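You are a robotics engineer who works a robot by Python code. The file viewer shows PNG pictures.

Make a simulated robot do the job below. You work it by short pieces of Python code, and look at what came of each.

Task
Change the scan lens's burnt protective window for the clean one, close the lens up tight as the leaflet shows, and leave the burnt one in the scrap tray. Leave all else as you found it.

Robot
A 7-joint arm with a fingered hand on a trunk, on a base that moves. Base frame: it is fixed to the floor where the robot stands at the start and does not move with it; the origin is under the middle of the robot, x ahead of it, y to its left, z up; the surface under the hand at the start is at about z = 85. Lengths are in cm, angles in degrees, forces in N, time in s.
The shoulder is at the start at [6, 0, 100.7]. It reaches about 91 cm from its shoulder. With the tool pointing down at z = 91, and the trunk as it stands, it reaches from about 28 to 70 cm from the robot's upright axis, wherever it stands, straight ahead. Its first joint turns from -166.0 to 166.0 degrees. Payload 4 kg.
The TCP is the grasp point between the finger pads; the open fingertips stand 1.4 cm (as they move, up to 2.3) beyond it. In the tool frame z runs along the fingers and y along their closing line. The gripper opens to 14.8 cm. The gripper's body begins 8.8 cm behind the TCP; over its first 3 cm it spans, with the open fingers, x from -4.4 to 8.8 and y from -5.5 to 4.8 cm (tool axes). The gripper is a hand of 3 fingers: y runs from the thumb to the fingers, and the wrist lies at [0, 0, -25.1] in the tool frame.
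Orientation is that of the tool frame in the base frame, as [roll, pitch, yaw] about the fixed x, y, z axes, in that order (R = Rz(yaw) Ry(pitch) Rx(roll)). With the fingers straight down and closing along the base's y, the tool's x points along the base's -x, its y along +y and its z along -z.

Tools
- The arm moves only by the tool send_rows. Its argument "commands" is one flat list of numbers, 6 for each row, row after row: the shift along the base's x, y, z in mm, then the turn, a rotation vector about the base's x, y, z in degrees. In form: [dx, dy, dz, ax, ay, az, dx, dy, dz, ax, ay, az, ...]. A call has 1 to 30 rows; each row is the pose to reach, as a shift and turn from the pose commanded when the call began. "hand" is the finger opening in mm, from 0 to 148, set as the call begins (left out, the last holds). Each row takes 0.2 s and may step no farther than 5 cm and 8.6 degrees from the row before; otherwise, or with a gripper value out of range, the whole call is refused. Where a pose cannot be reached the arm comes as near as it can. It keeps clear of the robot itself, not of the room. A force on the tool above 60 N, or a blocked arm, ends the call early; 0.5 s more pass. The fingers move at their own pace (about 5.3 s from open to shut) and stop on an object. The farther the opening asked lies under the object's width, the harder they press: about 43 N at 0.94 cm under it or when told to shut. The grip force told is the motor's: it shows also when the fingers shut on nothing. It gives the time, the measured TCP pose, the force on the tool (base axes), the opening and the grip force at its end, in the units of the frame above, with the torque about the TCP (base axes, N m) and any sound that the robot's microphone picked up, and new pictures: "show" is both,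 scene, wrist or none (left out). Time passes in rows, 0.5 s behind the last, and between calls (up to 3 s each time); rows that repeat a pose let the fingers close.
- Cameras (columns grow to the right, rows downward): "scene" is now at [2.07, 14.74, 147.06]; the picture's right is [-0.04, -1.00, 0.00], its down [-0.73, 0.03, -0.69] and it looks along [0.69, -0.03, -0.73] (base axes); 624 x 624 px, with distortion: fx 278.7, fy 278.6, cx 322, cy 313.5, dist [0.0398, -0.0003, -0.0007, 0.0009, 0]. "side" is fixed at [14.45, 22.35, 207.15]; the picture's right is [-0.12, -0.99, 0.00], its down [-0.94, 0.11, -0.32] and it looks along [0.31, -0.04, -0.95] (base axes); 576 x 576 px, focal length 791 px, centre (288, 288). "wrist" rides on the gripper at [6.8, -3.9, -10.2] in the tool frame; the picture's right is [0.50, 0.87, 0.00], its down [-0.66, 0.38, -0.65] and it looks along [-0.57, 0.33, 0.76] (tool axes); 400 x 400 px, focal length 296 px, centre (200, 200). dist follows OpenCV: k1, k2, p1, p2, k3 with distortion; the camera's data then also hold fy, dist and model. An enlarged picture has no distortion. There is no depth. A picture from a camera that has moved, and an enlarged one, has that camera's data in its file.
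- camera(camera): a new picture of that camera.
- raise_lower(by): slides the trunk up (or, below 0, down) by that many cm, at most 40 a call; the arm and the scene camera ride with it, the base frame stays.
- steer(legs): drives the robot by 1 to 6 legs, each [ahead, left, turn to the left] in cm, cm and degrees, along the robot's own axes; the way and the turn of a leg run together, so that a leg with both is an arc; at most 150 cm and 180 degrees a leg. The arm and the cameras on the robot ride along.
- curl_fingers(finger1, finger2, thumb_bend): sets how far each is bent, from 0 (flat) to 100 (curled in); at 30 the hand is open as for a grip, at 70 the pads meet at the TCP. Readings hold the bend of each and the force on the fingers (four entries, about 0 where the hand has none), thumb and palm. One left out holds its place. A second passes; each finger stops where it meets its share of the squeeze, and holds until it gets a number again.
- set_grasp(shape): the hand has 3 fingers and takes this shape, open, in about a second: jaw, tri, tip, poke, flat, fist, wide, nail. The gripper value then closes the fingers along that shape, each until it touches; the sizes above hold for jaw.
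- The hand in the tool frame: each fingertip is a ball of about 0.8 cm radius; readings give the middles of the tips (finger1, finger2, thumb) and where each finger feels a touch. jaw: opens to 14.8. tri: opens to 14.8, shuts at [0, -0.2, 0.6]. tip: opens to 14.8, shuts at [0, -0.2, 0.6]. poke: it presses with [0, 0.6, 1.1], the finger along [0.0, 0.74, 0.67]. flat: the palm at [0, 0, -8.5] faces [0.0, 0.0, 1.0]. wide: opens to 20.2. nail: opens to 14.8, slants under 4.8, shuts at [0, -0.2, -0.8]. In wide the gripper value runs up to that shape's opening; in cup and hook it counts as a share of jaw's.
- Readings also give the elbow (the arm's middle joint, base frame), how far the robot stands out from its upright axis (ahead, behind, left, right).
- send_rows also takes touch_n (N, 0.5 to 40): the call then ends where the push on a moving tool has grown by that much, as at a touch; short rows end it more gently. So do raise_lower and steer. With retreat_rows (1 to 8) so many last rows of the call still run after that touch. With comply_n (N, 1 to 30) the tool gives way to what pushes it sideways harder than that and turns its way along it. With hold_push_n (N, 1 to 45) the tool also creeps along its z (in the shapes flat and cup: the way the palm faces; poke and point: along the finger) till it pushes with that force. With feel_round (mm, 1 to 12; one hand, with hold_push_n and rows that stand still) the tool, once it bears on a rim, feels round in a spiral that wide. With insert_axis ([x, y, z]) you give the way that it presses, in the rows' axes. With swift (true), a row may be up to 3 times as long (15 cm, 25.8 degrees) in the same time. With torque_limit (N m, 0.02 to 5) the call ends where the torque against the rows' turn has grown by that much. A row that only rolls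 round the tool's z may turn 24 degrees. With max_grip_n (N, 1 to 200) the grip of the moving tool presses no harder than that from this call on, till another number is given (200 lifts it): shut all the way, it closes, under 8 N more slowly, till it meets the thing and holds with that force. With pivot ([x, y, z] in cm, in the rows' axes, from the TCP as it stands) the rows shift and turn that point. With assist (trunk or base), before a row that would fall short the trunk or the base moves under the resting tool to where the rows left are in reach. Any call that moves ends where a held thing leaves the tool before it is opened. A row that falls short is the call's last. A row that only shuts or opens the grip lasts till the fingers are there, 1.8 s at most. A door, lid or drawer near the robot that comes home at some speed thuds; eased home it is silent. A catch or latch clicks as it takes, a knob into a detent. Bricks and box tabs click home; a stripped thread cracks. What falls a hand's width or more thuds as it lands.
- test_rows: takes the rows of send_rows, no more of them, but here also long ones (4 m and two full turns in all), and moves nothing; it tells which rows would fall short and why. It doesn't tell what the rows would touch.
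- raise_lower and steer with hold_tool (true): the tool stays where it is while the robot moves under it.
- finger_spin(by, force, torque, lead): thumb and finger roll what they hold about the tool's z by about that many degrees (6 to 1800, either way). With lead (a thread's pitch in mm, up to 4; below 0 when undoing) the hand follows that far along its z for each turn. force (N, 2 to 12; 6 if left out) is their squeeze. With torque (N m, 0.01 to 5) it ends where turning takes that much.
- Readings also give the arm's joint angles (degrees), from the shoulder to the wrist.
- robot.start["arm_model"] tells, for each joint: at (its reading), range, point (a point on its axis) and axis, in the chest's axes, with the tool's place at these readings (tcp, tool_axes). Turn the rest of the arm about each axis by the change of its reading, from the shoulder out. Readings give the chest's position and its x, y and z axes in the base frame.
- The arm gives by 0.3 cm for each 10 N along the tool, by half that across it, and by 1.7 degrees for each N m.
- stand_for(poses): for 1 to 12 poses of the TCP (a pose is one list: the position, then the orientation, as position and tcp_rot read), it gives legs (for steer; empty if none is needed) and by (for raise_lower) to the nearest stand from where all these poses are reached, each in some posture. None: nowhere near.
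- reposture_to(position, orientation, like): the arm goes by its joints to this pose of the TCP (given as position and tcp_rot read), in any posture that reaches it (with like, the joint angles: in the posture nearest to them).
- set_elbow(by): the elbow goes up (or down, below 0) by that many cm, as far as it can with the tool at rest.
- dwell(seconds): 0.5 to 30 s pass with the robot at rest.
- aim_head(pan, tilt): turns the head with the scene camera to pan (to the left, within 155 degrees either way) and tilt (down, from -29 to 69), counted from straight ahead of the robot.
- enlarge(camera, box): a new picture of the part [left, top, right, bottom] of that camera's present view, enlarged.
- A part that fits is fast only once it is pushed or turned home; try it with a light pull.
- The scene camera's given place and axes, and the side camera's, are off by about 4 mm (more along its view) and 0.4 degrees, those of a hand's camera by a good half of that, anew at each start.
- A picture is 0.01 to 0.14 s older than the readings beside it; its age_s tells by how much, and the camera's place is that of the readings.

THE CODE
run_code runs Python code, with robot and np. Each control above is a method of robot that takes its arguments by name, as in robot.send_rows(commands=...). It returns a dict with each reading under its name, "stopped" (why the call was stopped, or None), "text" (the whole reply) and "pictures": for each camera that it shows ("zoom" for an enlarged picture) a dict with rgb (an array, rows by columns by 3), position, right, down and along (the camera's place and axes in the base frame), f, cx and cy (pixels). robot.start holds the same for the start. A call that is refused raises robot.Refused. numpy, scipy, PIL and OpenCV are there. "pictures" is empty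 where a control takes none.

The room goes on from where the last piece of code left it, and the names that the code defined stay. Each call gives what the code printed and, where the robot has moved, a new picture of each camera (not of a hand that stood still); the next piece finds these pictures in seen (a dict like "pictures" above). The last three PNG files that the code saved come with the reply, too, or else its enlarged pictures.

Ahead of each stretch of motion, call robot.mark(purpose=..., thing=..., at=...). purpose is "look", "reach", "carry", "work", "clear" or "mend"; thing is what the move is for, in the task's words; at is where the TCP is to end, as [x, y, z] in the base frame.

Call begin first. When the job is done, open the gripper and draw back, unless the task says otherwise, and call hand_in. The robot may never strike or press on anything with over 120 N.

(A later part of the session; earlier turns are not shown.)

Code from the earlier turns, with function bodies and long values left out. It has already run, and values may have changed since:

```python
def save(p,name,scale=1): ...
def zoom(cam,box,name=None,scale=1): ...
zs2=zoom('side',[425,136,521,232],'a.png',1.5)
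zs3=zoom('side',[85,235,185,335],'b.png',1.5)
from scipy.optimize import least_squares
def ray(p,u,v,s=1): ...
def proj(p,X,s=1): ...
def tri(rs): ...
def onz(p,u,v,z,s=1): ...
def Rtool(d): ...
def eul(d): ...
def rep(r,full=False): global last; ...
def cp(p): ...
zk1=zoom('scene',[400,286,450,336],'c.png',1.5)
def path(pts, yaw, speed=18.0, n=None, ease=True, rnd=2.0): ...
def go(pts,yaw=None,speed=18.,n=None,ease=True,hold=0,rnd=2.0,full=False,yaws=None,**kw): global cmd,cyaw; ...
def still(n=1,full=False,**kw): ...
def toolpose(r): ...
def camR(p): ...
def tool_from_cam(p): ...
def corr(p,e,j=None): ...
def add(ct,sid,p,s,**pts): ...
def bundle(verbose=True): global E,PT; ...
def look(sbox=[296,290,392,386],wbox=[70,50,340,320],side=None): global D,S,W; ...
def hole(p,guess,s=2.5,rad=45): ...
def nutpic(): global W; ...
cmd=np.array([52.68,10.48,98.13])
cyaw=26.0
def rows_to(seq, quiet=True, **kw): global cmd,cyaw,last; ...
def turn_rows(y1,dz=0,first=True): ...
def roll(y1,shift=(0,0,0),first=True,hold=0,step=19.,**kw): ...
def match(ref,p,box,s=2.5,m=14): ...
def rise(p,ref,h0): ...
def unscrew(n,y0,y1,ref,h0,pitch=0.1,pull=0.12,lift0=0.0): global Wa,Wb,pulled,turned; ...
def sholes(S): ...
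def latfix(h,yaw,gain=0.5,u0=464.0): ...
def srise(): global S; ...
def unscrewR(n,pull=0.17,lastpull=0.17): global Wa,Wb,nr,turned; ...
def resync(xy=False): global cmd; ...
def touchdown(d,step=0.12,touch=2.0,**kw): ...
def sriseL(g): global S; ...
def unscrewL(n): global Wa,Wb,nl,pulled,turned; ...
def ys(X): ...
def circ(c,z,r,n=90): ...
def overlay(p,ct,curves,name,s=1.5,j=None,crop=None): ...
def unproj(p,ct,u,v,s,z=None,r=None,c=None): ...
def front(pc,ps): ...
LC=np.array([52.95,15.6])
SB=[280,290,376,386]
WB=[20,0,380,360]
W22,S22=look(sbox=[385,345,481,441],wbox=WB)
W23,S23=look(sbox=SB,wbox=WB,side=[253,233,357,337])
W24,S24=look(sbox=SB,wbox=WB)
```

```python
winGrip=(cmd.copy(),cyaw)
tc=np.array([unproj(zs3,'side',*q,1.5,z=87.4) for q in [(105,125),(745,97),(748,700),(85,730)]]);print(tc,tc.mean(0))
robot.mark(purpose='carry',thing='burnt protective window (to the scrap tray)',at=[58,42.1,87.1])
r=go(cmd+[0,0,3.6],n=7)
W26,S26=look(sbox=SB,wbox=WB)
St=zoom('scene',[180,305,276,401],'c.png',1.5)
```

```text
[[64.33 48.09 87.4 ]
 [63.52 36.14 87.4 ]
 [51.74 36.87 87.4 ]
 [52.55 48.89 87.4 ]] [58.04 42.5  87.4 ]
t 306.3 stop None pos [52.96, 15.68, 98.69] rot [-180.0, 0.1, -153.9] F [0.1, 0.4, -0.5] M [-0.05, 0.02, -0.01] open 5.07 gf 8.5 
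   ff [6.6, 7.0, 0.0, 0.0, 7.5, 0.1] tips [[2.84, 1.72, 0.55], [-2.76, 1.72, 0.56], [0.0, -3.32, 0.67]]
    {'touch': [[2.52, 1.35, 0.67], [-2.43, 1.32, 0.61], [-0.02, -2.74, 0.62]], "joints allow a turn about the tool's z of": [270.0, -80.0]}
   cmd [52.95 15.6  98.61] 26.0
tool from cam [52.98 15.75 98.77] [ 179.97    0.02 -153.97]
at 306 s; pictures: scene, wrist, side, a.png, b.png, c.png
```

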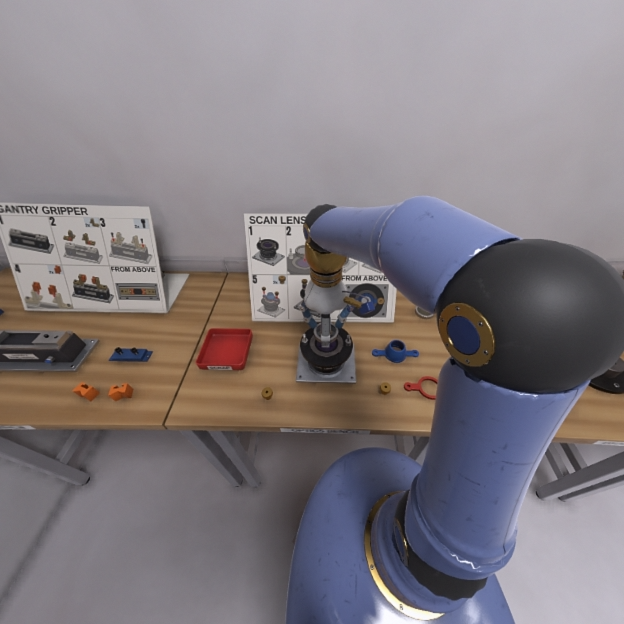

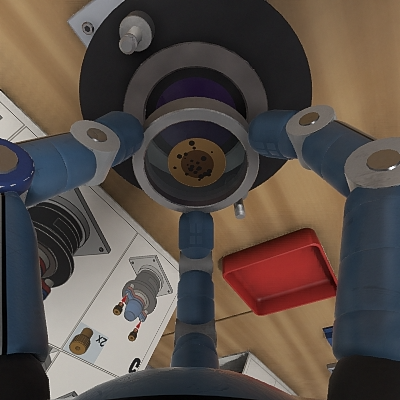

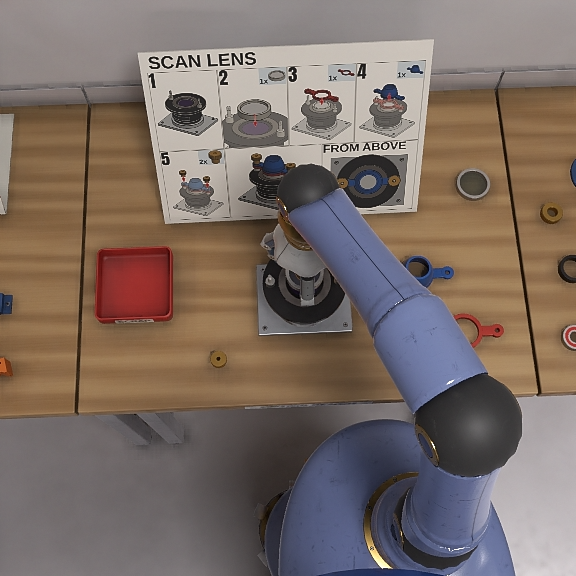

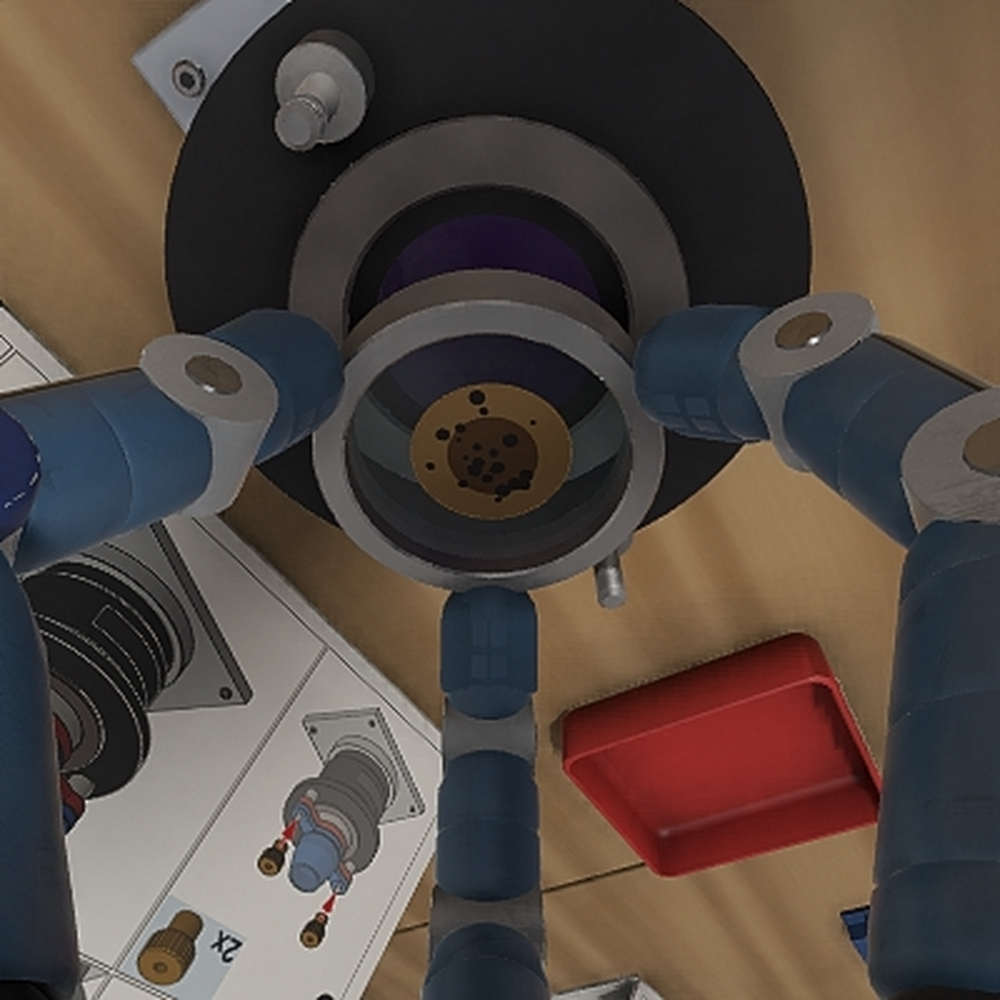

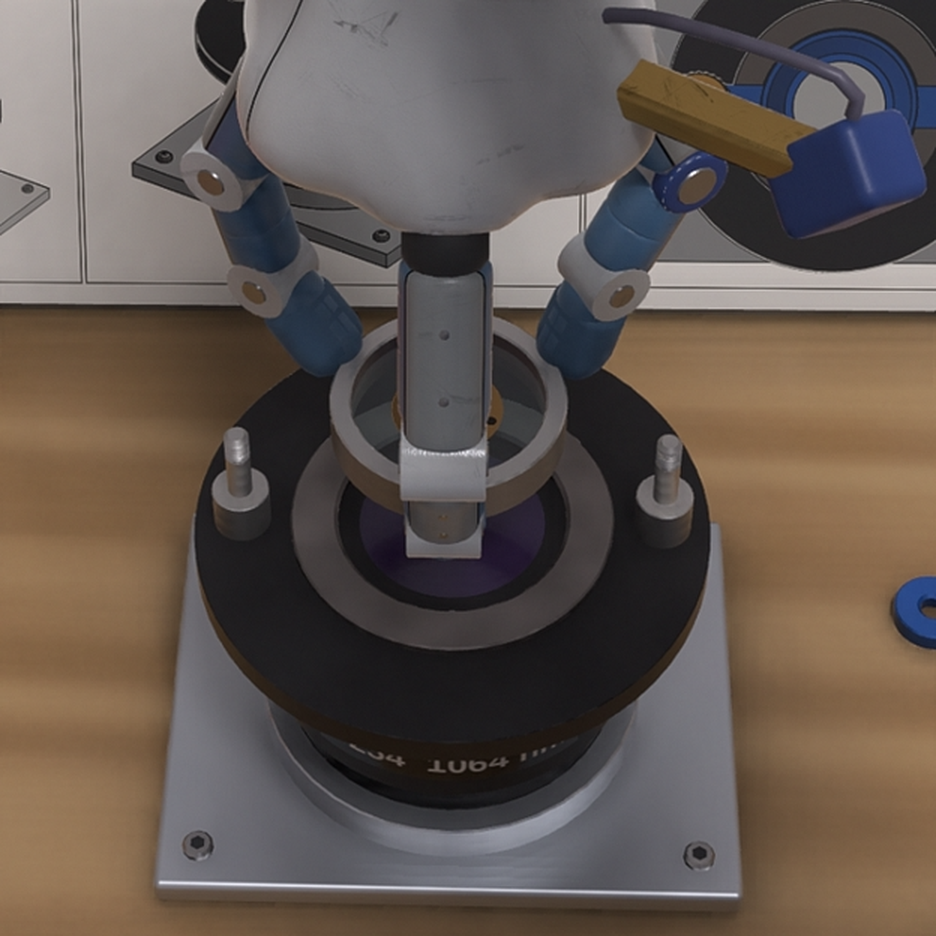

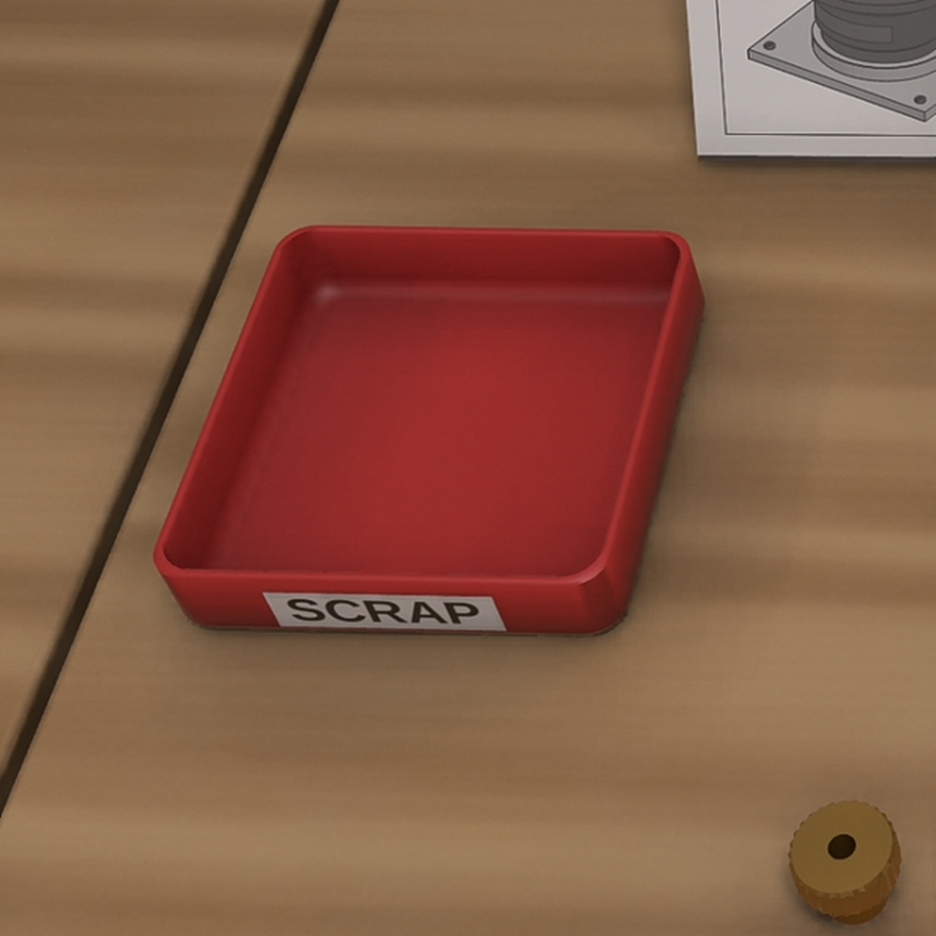

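```python
r=go([[53.3,17.5,99.5],[58.7,42.3,98],[58.7,42.3,87.8]],speed=18)
r=touchdown(1.4,touch=1.5)
W27,S27=look(sbox=[180,305,276,401],wbox=WB)
```

```text
t 309.9 stop None pos [58.87, 42.3, 87.77] rot [-180.0, 0.0, -153.9] F [-0.3, 0.2, 0.1] M [-0.05, 0.02, 0.02] open 5.11 gf 8.3 
   ff [7.3, 7.0, 0.0, 0.0, 8.1, 0.1] tips [[2.95, 1.7, 0.58], [-2.76, 1.72, 0.56], [0.0, -3.32, 0.67]]
    {'touch': [[2.46, 1.4, 0.58], [-2.42, 1.39, 0.58], [-0.03, -2.83, 0.54]], "joints allow a turn about the tool's z of": [270.0, -120.0]}
   cmd [58.7 42.3 87.8] 26.0
t 312.1 stop stopped in row 9: the force on the tool changed by as much as was asked; the commanded pose now lies on the row's line, as far along as the tool got pos [58.79, 42.27, 87.11] rot [-180.0, 0.1, -153.9] F [-0.7, -0.1, 0.6] M [0.02, -0.01, 0.0] open 5.12 gf 8.2 
   ff [7.2, 7.2, 0.0, 0.0, 8.5, 0.0] tips [[2.84, 1.66, 0.6], [-2.85, 1.59, 0.51], [0.0, -3.32, 0.67]]
    {'touch': [[2.43, 1.4, 0.64], [-2.4, 1.31, 0.68], [-0.01, -2.76, 0.6]], "joints allow a turn about the tool's z of": [270.0, -120.0], 'stopped in row 9': "the force on the tool changed by as much as was asked; the commanded pose now lies on the row's line, as far along as the tool got"}
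   cmd [58.7 42.3 86.4] 26.0
!!! STOPPED: cmd must be resynced: stopped in row 9: the force on the tool changed by as much as was asked; the commanded pose now lies on the row's line, as far along as the tool got
resync [58.75 42.3  87.15] -> [58.7  42.3  87.15]
tool from cam [58.71 42.42 87.19] [ 179.97   -0.01 -153.91]
at 312 s; pictures: scene, wrist, side, a.png, b.png
```

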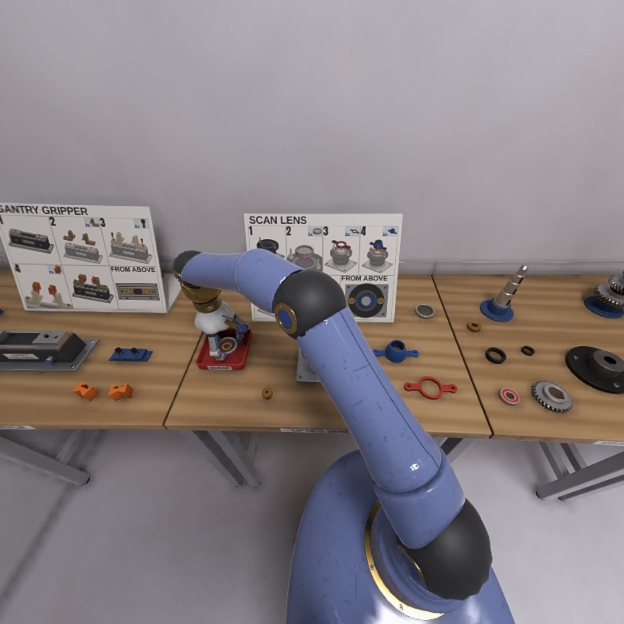

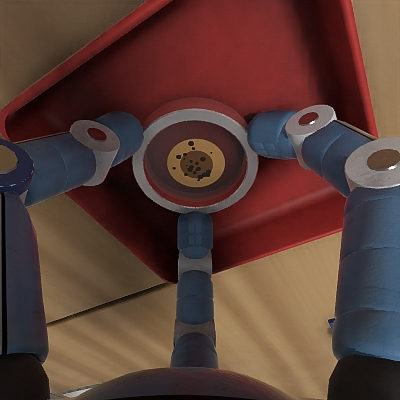

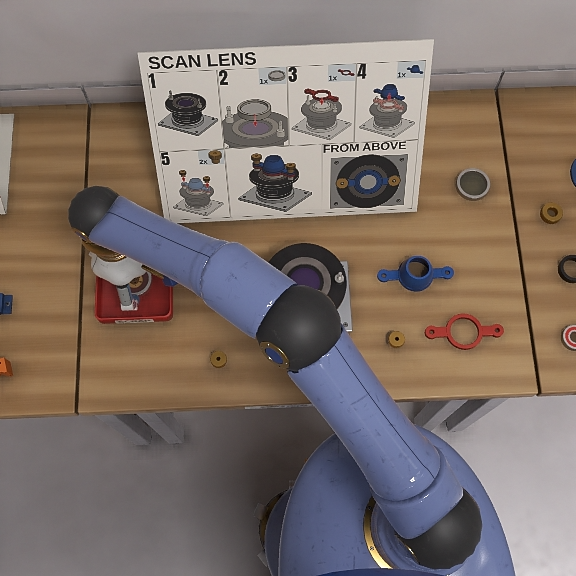

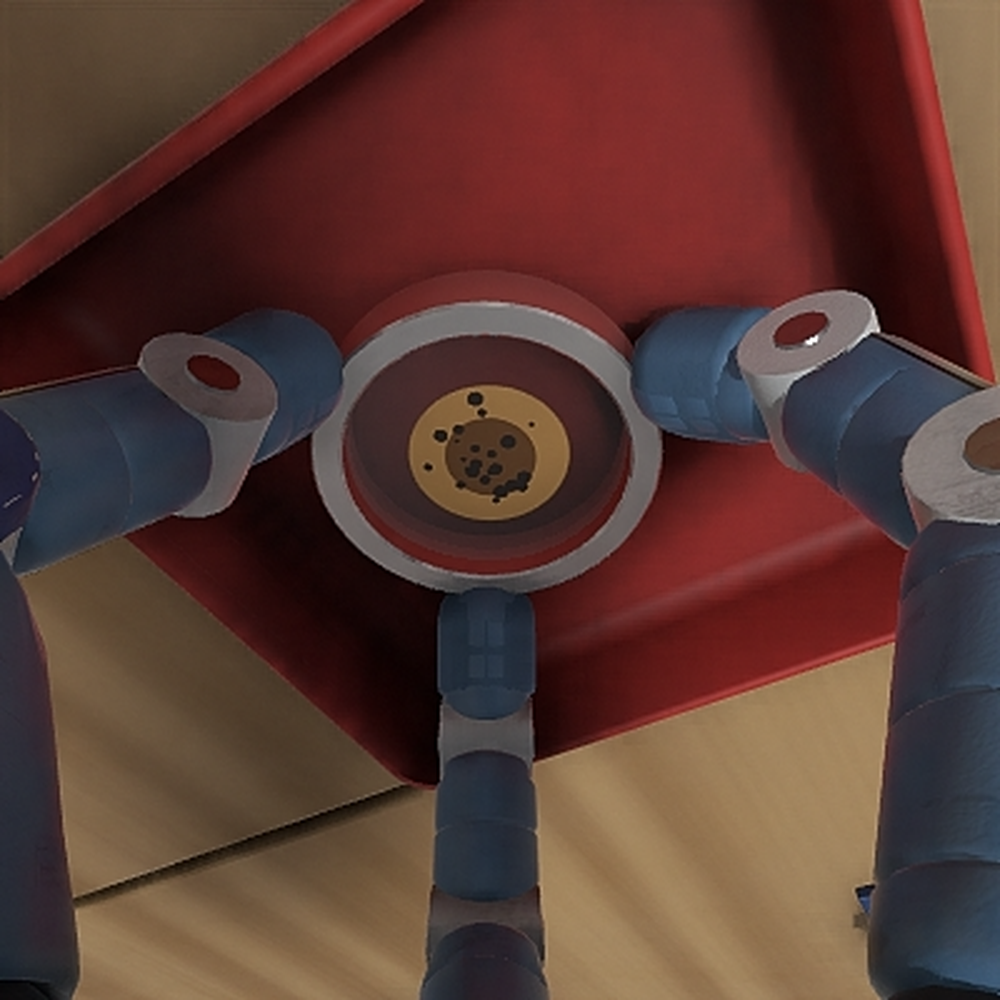

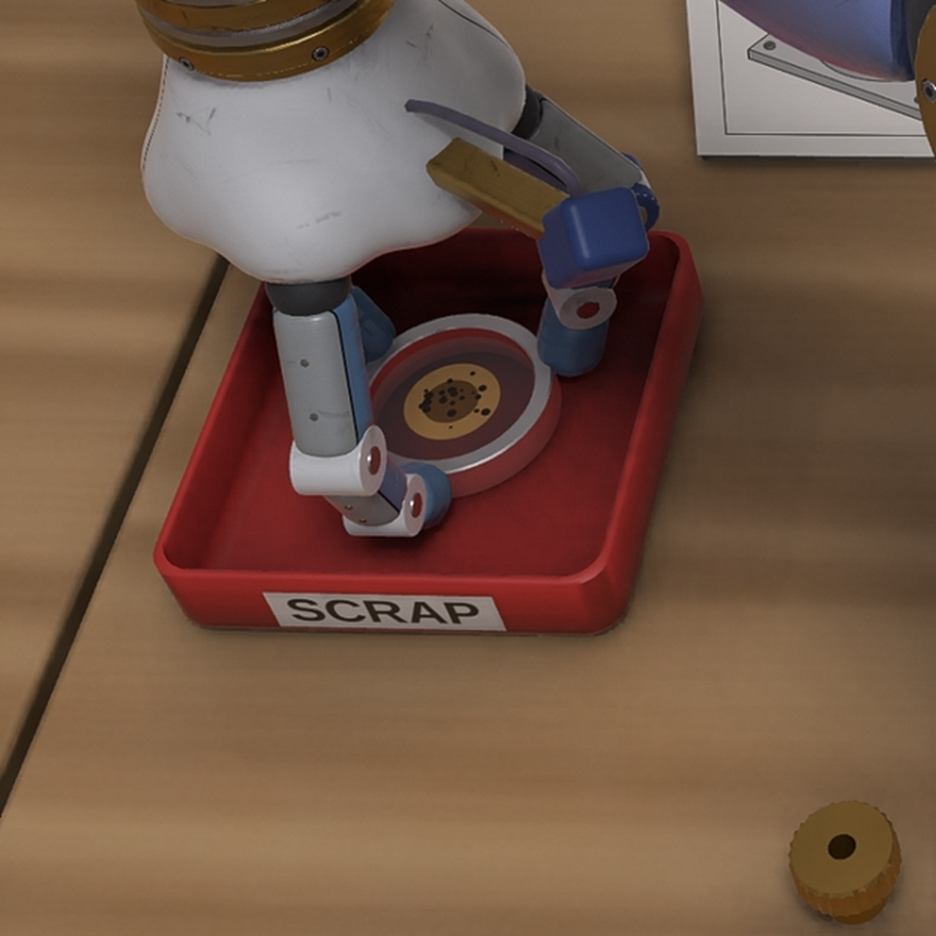

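```python
sd=seen['side'];sc=seen['scene']
print('leaflet top right',tri([ray(corr(sd,E['side']),434,40),ray(corr(sc,E['scene']),402.5,214)])[0],'bottom right',tri([ray(corr(sd,E['side']),417,212),ray(corr(sc,E['scene']),393.5,322)])[0])
print('win',unproj(zs2,'side',438,425,1.5,z=86.05),unproj(zk1,'scene',473.5,448,1.5,z=86.05))
robot.mark(purpose='clear',thing='burnt protective window',at=[58.7,42.3,93])
r=still(1,hand=63)
W28=zoom('wrist',WB,'c.png',2.5)
robot.mark(purpose='reach',thing='clean protective window',at=[69.5,-15.2,86.8])
r=go([[58.7,42.3,94],[57,33,100.5],[56.5,-2,100],[62,-15.5,95],[69.5,-15.2,92.5],[69.5,-15.2,88.6]],speed=26,rnd=2.5,hand=69)
W29,S29=look(sbox=[380,255,476,351],wbox=WB)
```

```text
leaflet top right [ 80.75  -5.83 111.45] bottom right [65.82 -4.88 85.3 ]
win [ 69.62 -15.06  86.05] [ 69.51 -15.03  86.05]
t 313.3 stop None pos [58.79, 42.28, 87.08] rot [-180.0, 0.0, -153.9] F [-0.2, -0.8, 0.8] M [-0.02, -0.01, -0.01] open 6.15 gf 0.0 
   ff [0.0, 0.0, 0.0, 0.1, 0.1, 0.0] tips [[3.35, 1.98, 0.62], [-3.33, 1.87, 0.51], [-0.11, -3.88, 0.57]]
    {'mean force': [0.12, -0.02, 0.76], "joints allow a turn about the tool's z of": [270.0, -120.0]}
Traceback (most recent call last):
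  File "code42", line 8, in <module>
    r=go([[58.7,42.3,94],[57,33,100.5],[56.5,-2,100],[62,-15.5,95],[69.5,-15.2,92.5],[69.5,-15.2,88.6]],speed=26,rnd=2.5,hand=69)
  File "code8", line 32, in go
    r=robot.send_rows(commands=[round(float(v),3) for q in rows for v in q],**kw)
Refused: row 11 steps farther than a row can; nothing moved
at 313 s; pictures: scene, wrist, side, c.png
```

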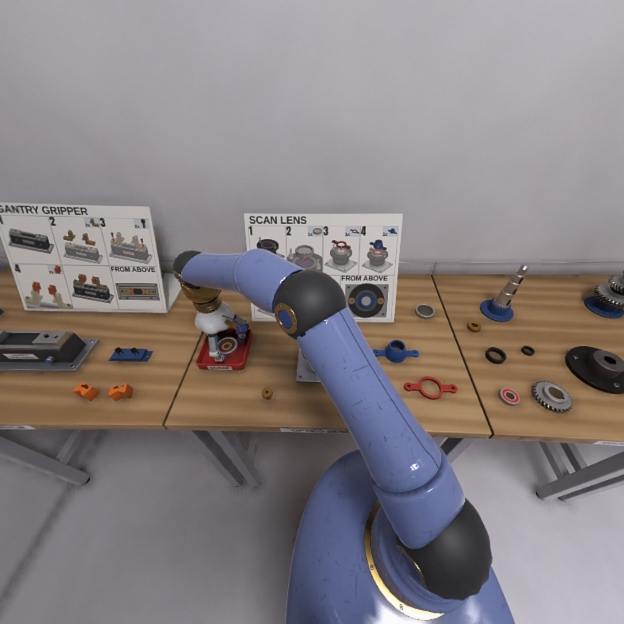

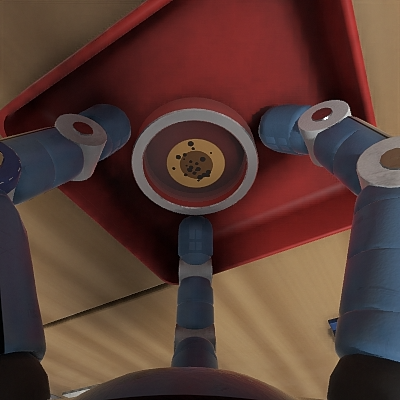

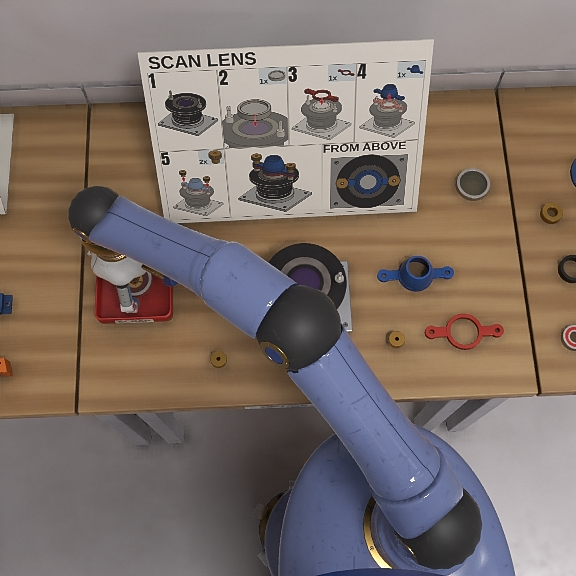

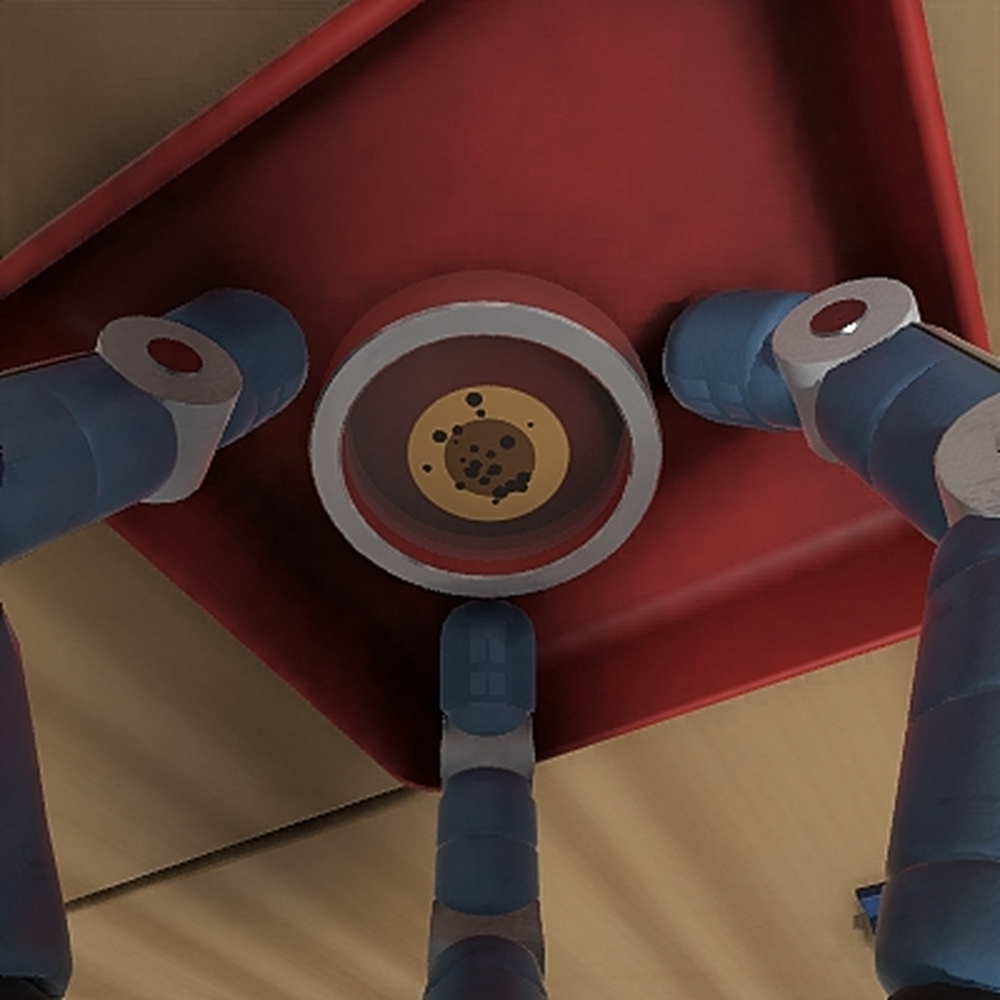

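```python
r=go([[58.7,42.3,94],[57,33,100.5],[56.5,-2,100],[62,-15.3,95],[69.5,-15.15,92.5],[69.5,-15.15,88.3]],n=30,rnd=2.5,hand=67)
W29,S29=look(sbox=[380,255,476,351],wbox=WB)
```

```text
t 319.9 stop None pos [69.48, -15.18, 88.34] rot [-180.0, 0.0, -153.9] F [1.0, 0.1, 0.7] M [0.03, -0.01, 0.01] open 6.6 gf 0.0 
   ff [0.0, 0.1, 0.1, 0.0, 0.0, 0.0] tips [[3.49, 1.95, 0.55], [-3.45, 2.04, 0.58], [0.05, -4.16, 0.57]]
    {"joints allow a turn about the tool's z of": [340.0, -60.0]}
   cmd [ 69.5  -15.15  88.3 ] 26.0
tool from cam [ 69.46 -15.01  88.31] [ 179.97   -0.03 -153.89]
at 320 s; pictures: scene, wrist, side, a.png, b.png
```

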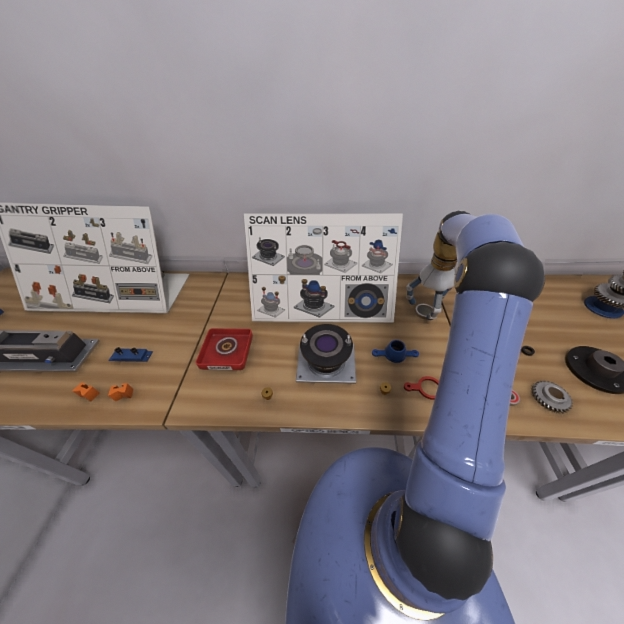

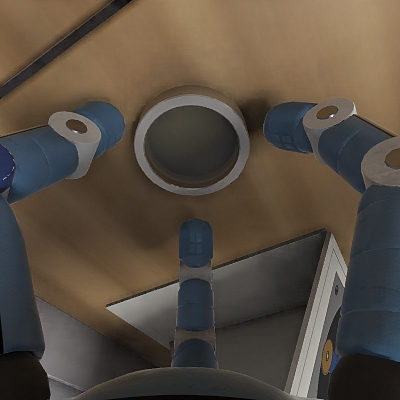

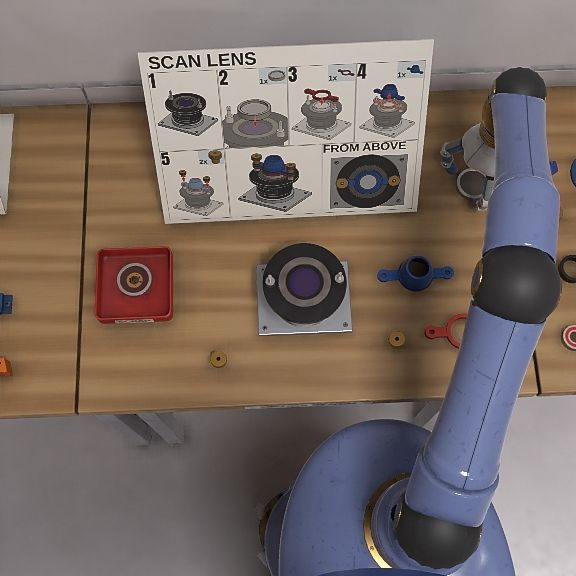

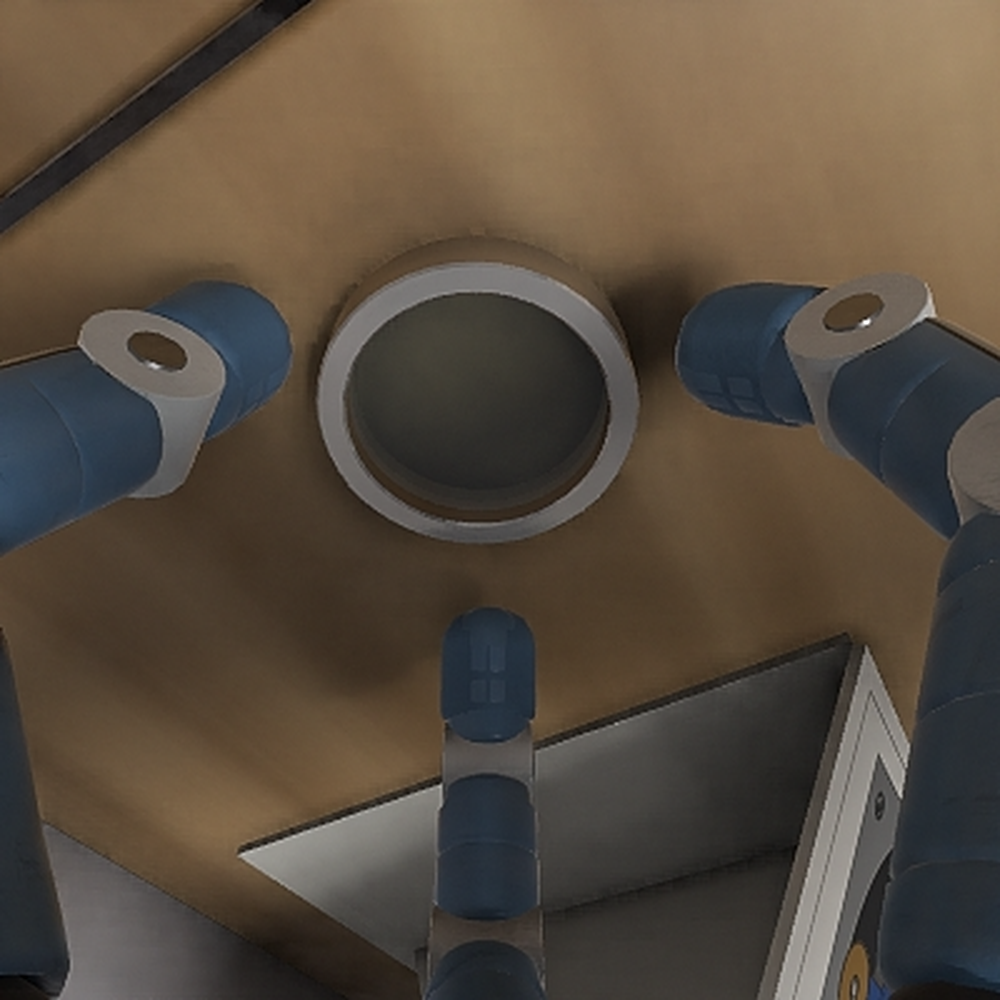

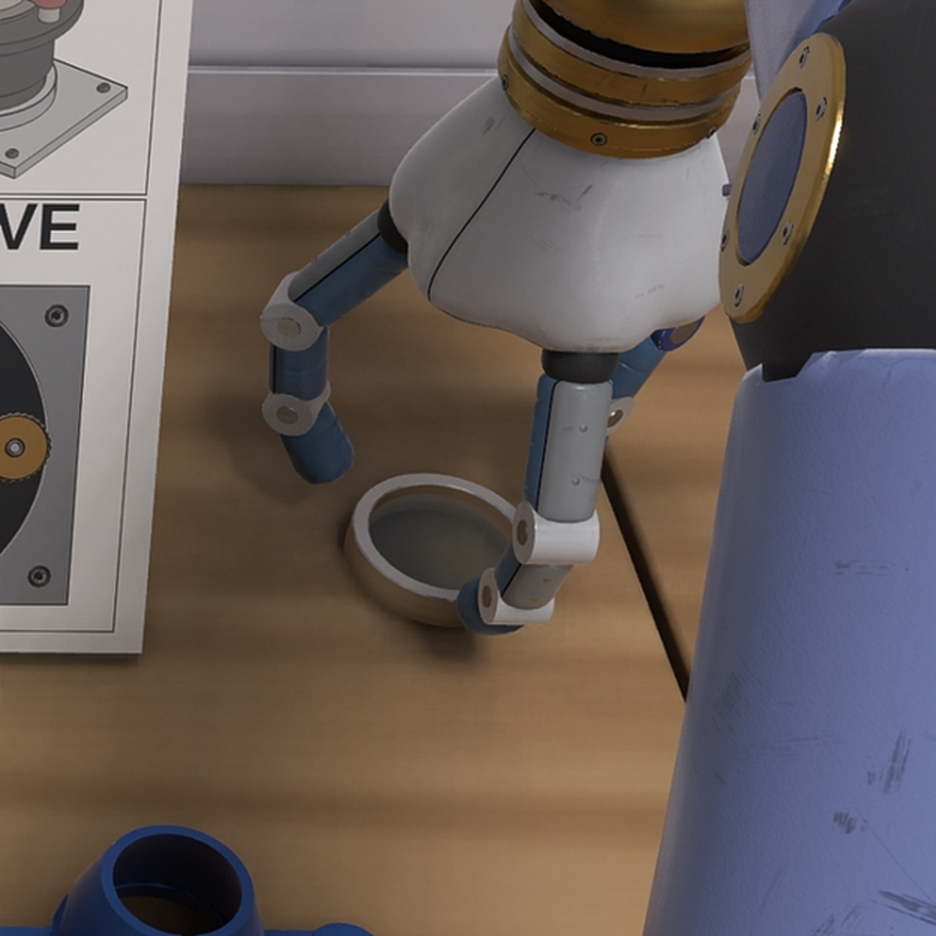

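```python
def fitcirc(p,ext,R):
    q=corr(p,E['wrist']);t,Rt=tool_from_cam(p)
    def f(x):
        uv=proj(q,circ(t+x,t[2]+x[2],R,720),2.5);return np.array([uv[:,0].min(),uv[:,0].max(),uv[:,1].min(),uv[:,1].max()])-ext
    s=least_squares(f,[0,0,-1.]);return s.x,s.fun
a=fitcirc(W29,[317,639,262,543],2.75);b=fitcirc(W28,[310,663,302,596],2.75);c=fitcirc(W24,[308,662,297,591],2.75)
print(a,b,c,'clamp on bench',fitcirc(W23,[304,668,281,590],2.85),'clamp held',fitcirc(W22,[300,675,298,610],2.85))
d=a[0]-b[0];print(d)
d[2]=max(d[2]-0.03,-1.7)
r=go([cmd+[d[0],d[1],-0.5],cmd+d],n=4,rnd=0.3)
W30,S30=look(sbox=[380,255,476,351],wbox=WB)
Sempty=zoom('scene',SB,'c.png',1.5)
```

```text
(array([ 0.2 , -0.02, -2.22]), array([-0.04,  0.04,  0.04, -0.05])) (array([ 0.04,  0.02, -0.67]), array([ 0.13, -0.14, -0.14,  0.19])) (array([ 0.03, -0.03, -0.72]), array([ 0.67, -0.68, -0.71,  0.94])) clamp on bench (array([-0.02, -0.08, -0.82]), array([-0.33,  0.33,  0.35, -0.46])) clamp held (array([-0.03, -0.05, -0.32]), array([-0.17,  0.17,  0.18, -0.24]))
[ 0.16 -0.05 -1.55]
t 321.0 stop None pos [69.84, -15.2, 86.77] rot [-180.0, 0.0, -153.9] F [0.5, 1.0, -0.4] M [-0.01, 0.03, 0.02] open 6.6 gf 0.1 
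   ff [0.0, 0.0, 0.0, 0.0, 0.1, 0.0] tips [[3.49, 1.95, 0.55], [-3.45, 2.04, 0.58], [0.05, -4.16, 0.57]]
    {"joints allow a turn about the tool's z of": [340.0, -60.0]}
   cmd [ 69.66 -15.2   86.72] 26.0
tool from cam [ 69.71 -15.03  86.62] [-179.99    0.05 -153.99]
at 321 s; pictures: scene, wrist, side, a.png, b.png, c.png
```

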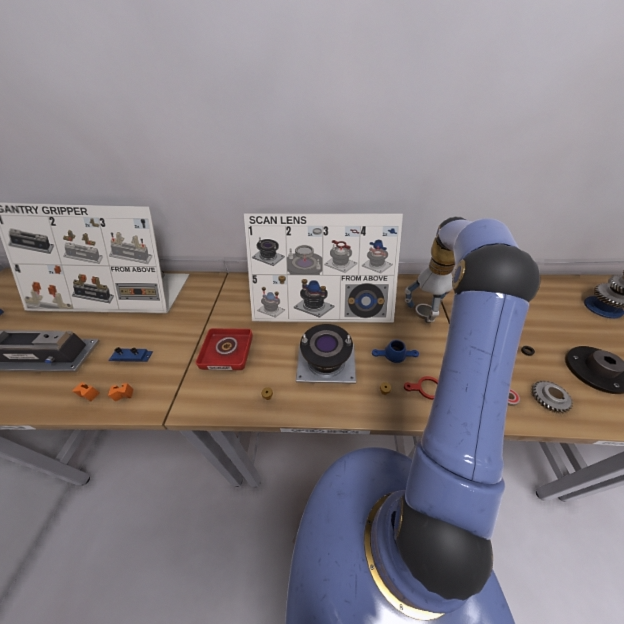

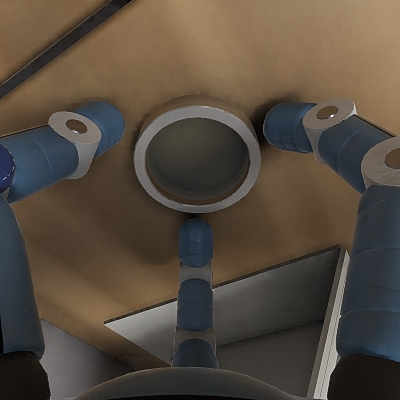

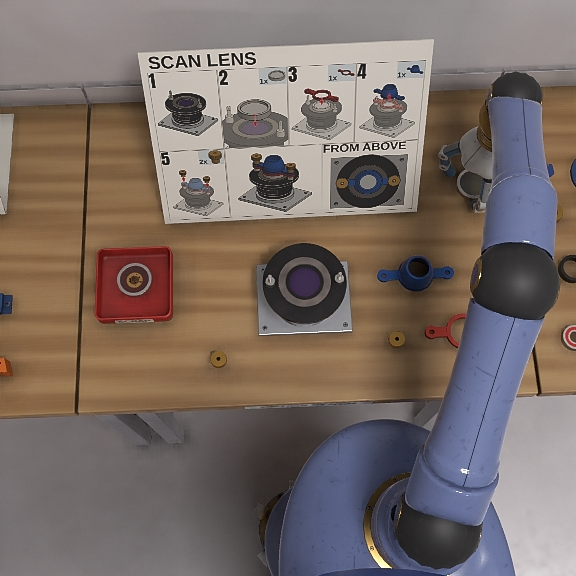

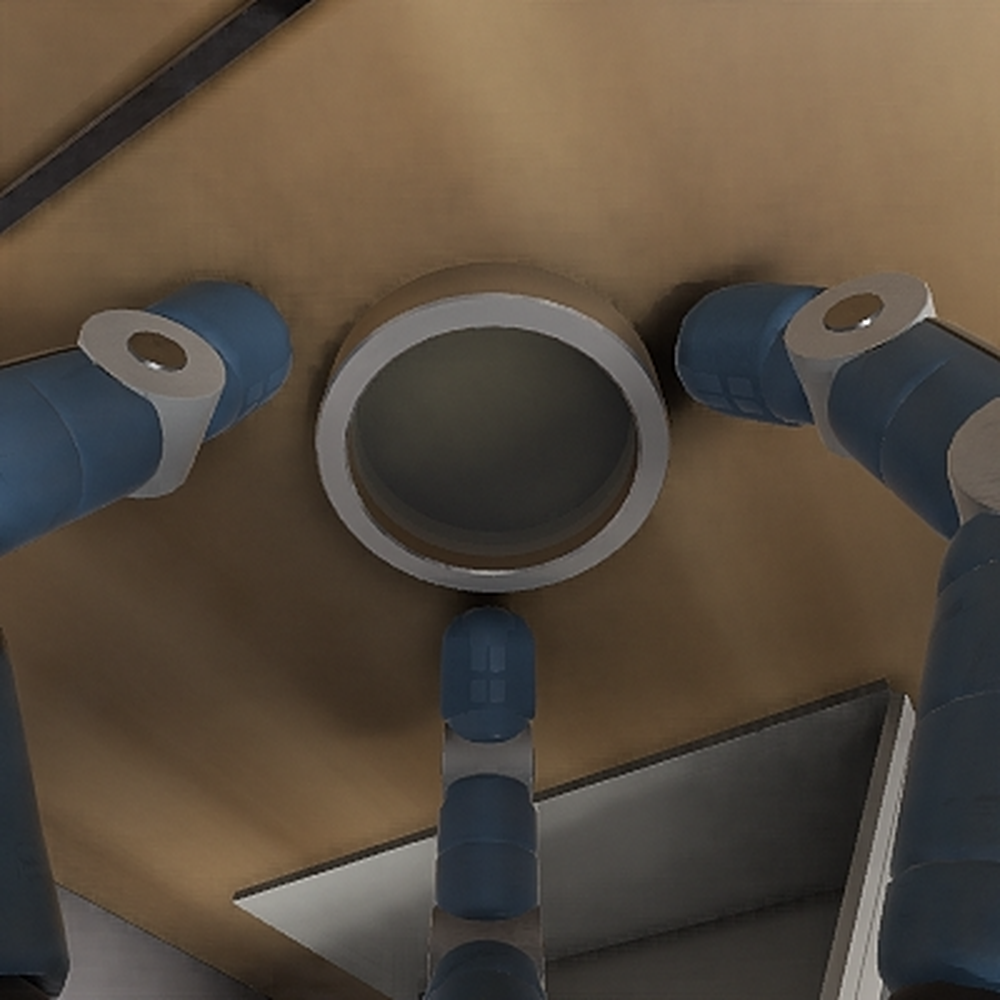

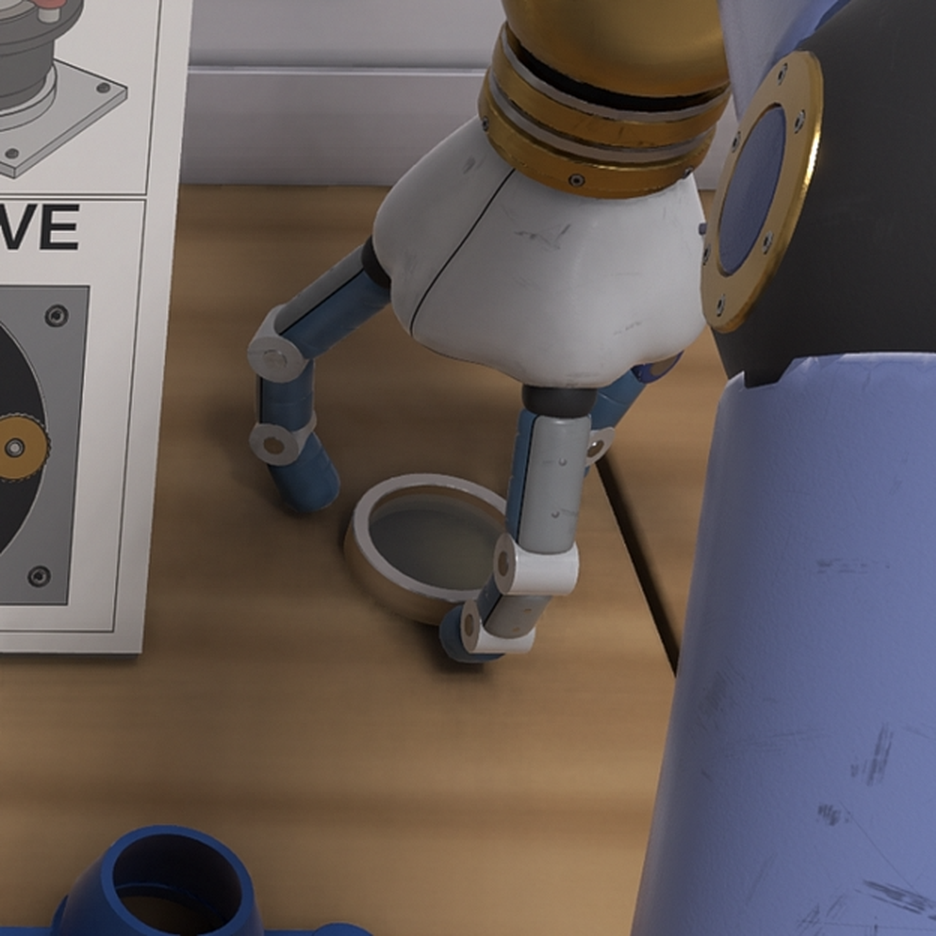

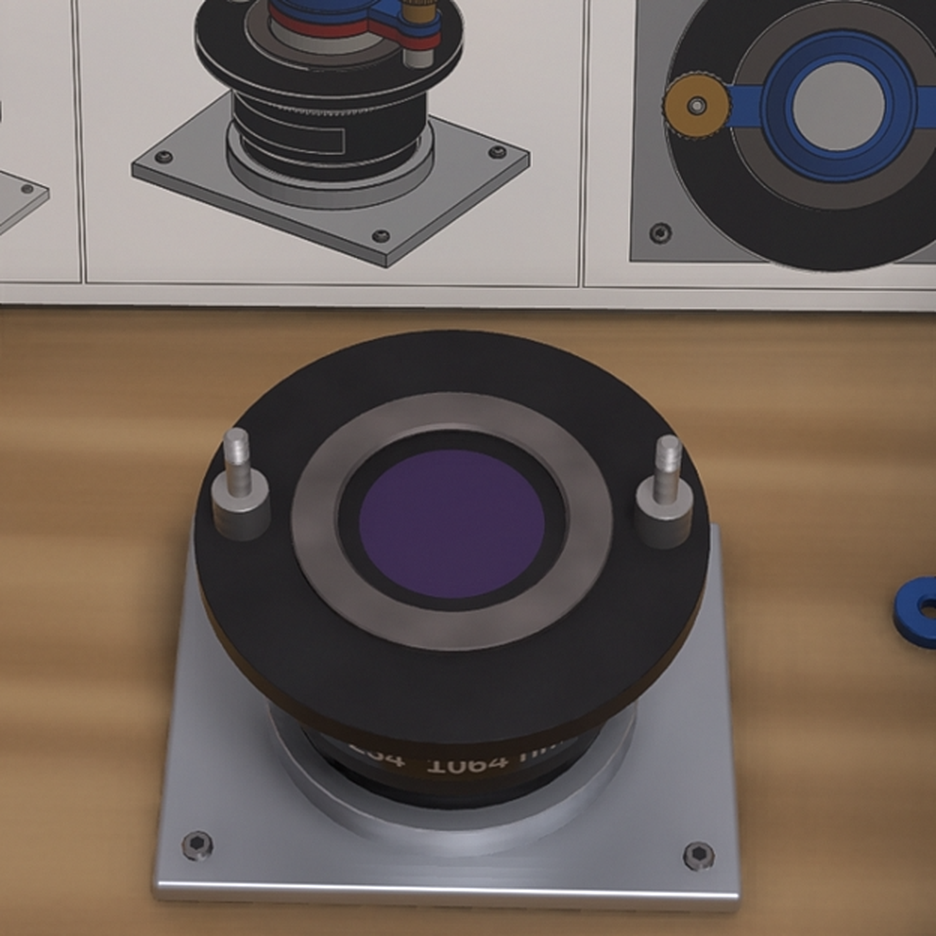

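```python
a=fitcirc(W30,[316,670,293,591],2.75);print(a)
r=go(cmd+[-0.08,-0.03,-0.03],n=1,hold=5,hand=0,max_grip_n=8)
W31=zoom('wrist',WB,'c.png',2.5)
robot.mark(purpose='carry',thing='clean protective window (into the lens seat)',at=[52.95,15.6,95.05])
if min(r['finger forces'][i] for i in (0,1,4))>3:
    r=go(cmd+[0,0,2.4],n=5)
W32,S32=look(sbox=[380,255,476,351],wbox=WB)
```

```text
(array([-0.11, -0.01, -0.68]), array([-0.2 ,  0.2 ,  0.21, -0.28]))
t 323.2 stop None pos [69.7, -15.15, 86.84] rot [-180.0, 0.0, -153.9] F [0.0, 0.1, -0.7] M [0.02, -0.02, -0.01] open 5.08 gf 8.2 
   ff [7.0, 6.1, 0.0, 0.0, 7.2, 0.0] tips [[2.91, 1.75, 0.6], [-2.89, 1.7, 0.56], [0.04, -3.17, 0.59]]
    {'mean force': [0.08, -0.38, 0.04], 'touch': [[2.47, 1.37, 0.63], [-2.41, 1.46, 0.54], [0.0, -2.7, 0.63]], "joints allow a turn about the tool's z of": [340.0, -60.0]}
   cmd [ 69.58 -15.23  86.69] 26.0
t 324.6 stop None pos [69.6, -15.25, 89.09] rot [-180.0, 0.1, -153.9] F [-0.1, -0.6, -0.3] M [-0.04, 0.0, 0.0] open 5.08 gf 7.5 
   ff [7.7, 6.3, 0.1, 0.0, 6.9, 0.0] tips [[2.91, 1.75, 0.6], [-2.82, 1.7, 0.48], [0.04, -3.17, 0.59]]
    {'touch': [[2.45, 1.35, 0.61], [-2.31, 1.55, 0.5], [-0.05, -2.71, 0.55]], "joints allow a turn about the tool's z of": [340.0, -60.0]}
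   cmd [ 69.58 -15.23  89.09] 26.0
tool from cam [ 69.47 -15.12  89.12] [ 179.99   -0.03 -153.92]
at 325 s; pictures: scene, wrist, side, c.png, a.png, b.png
```

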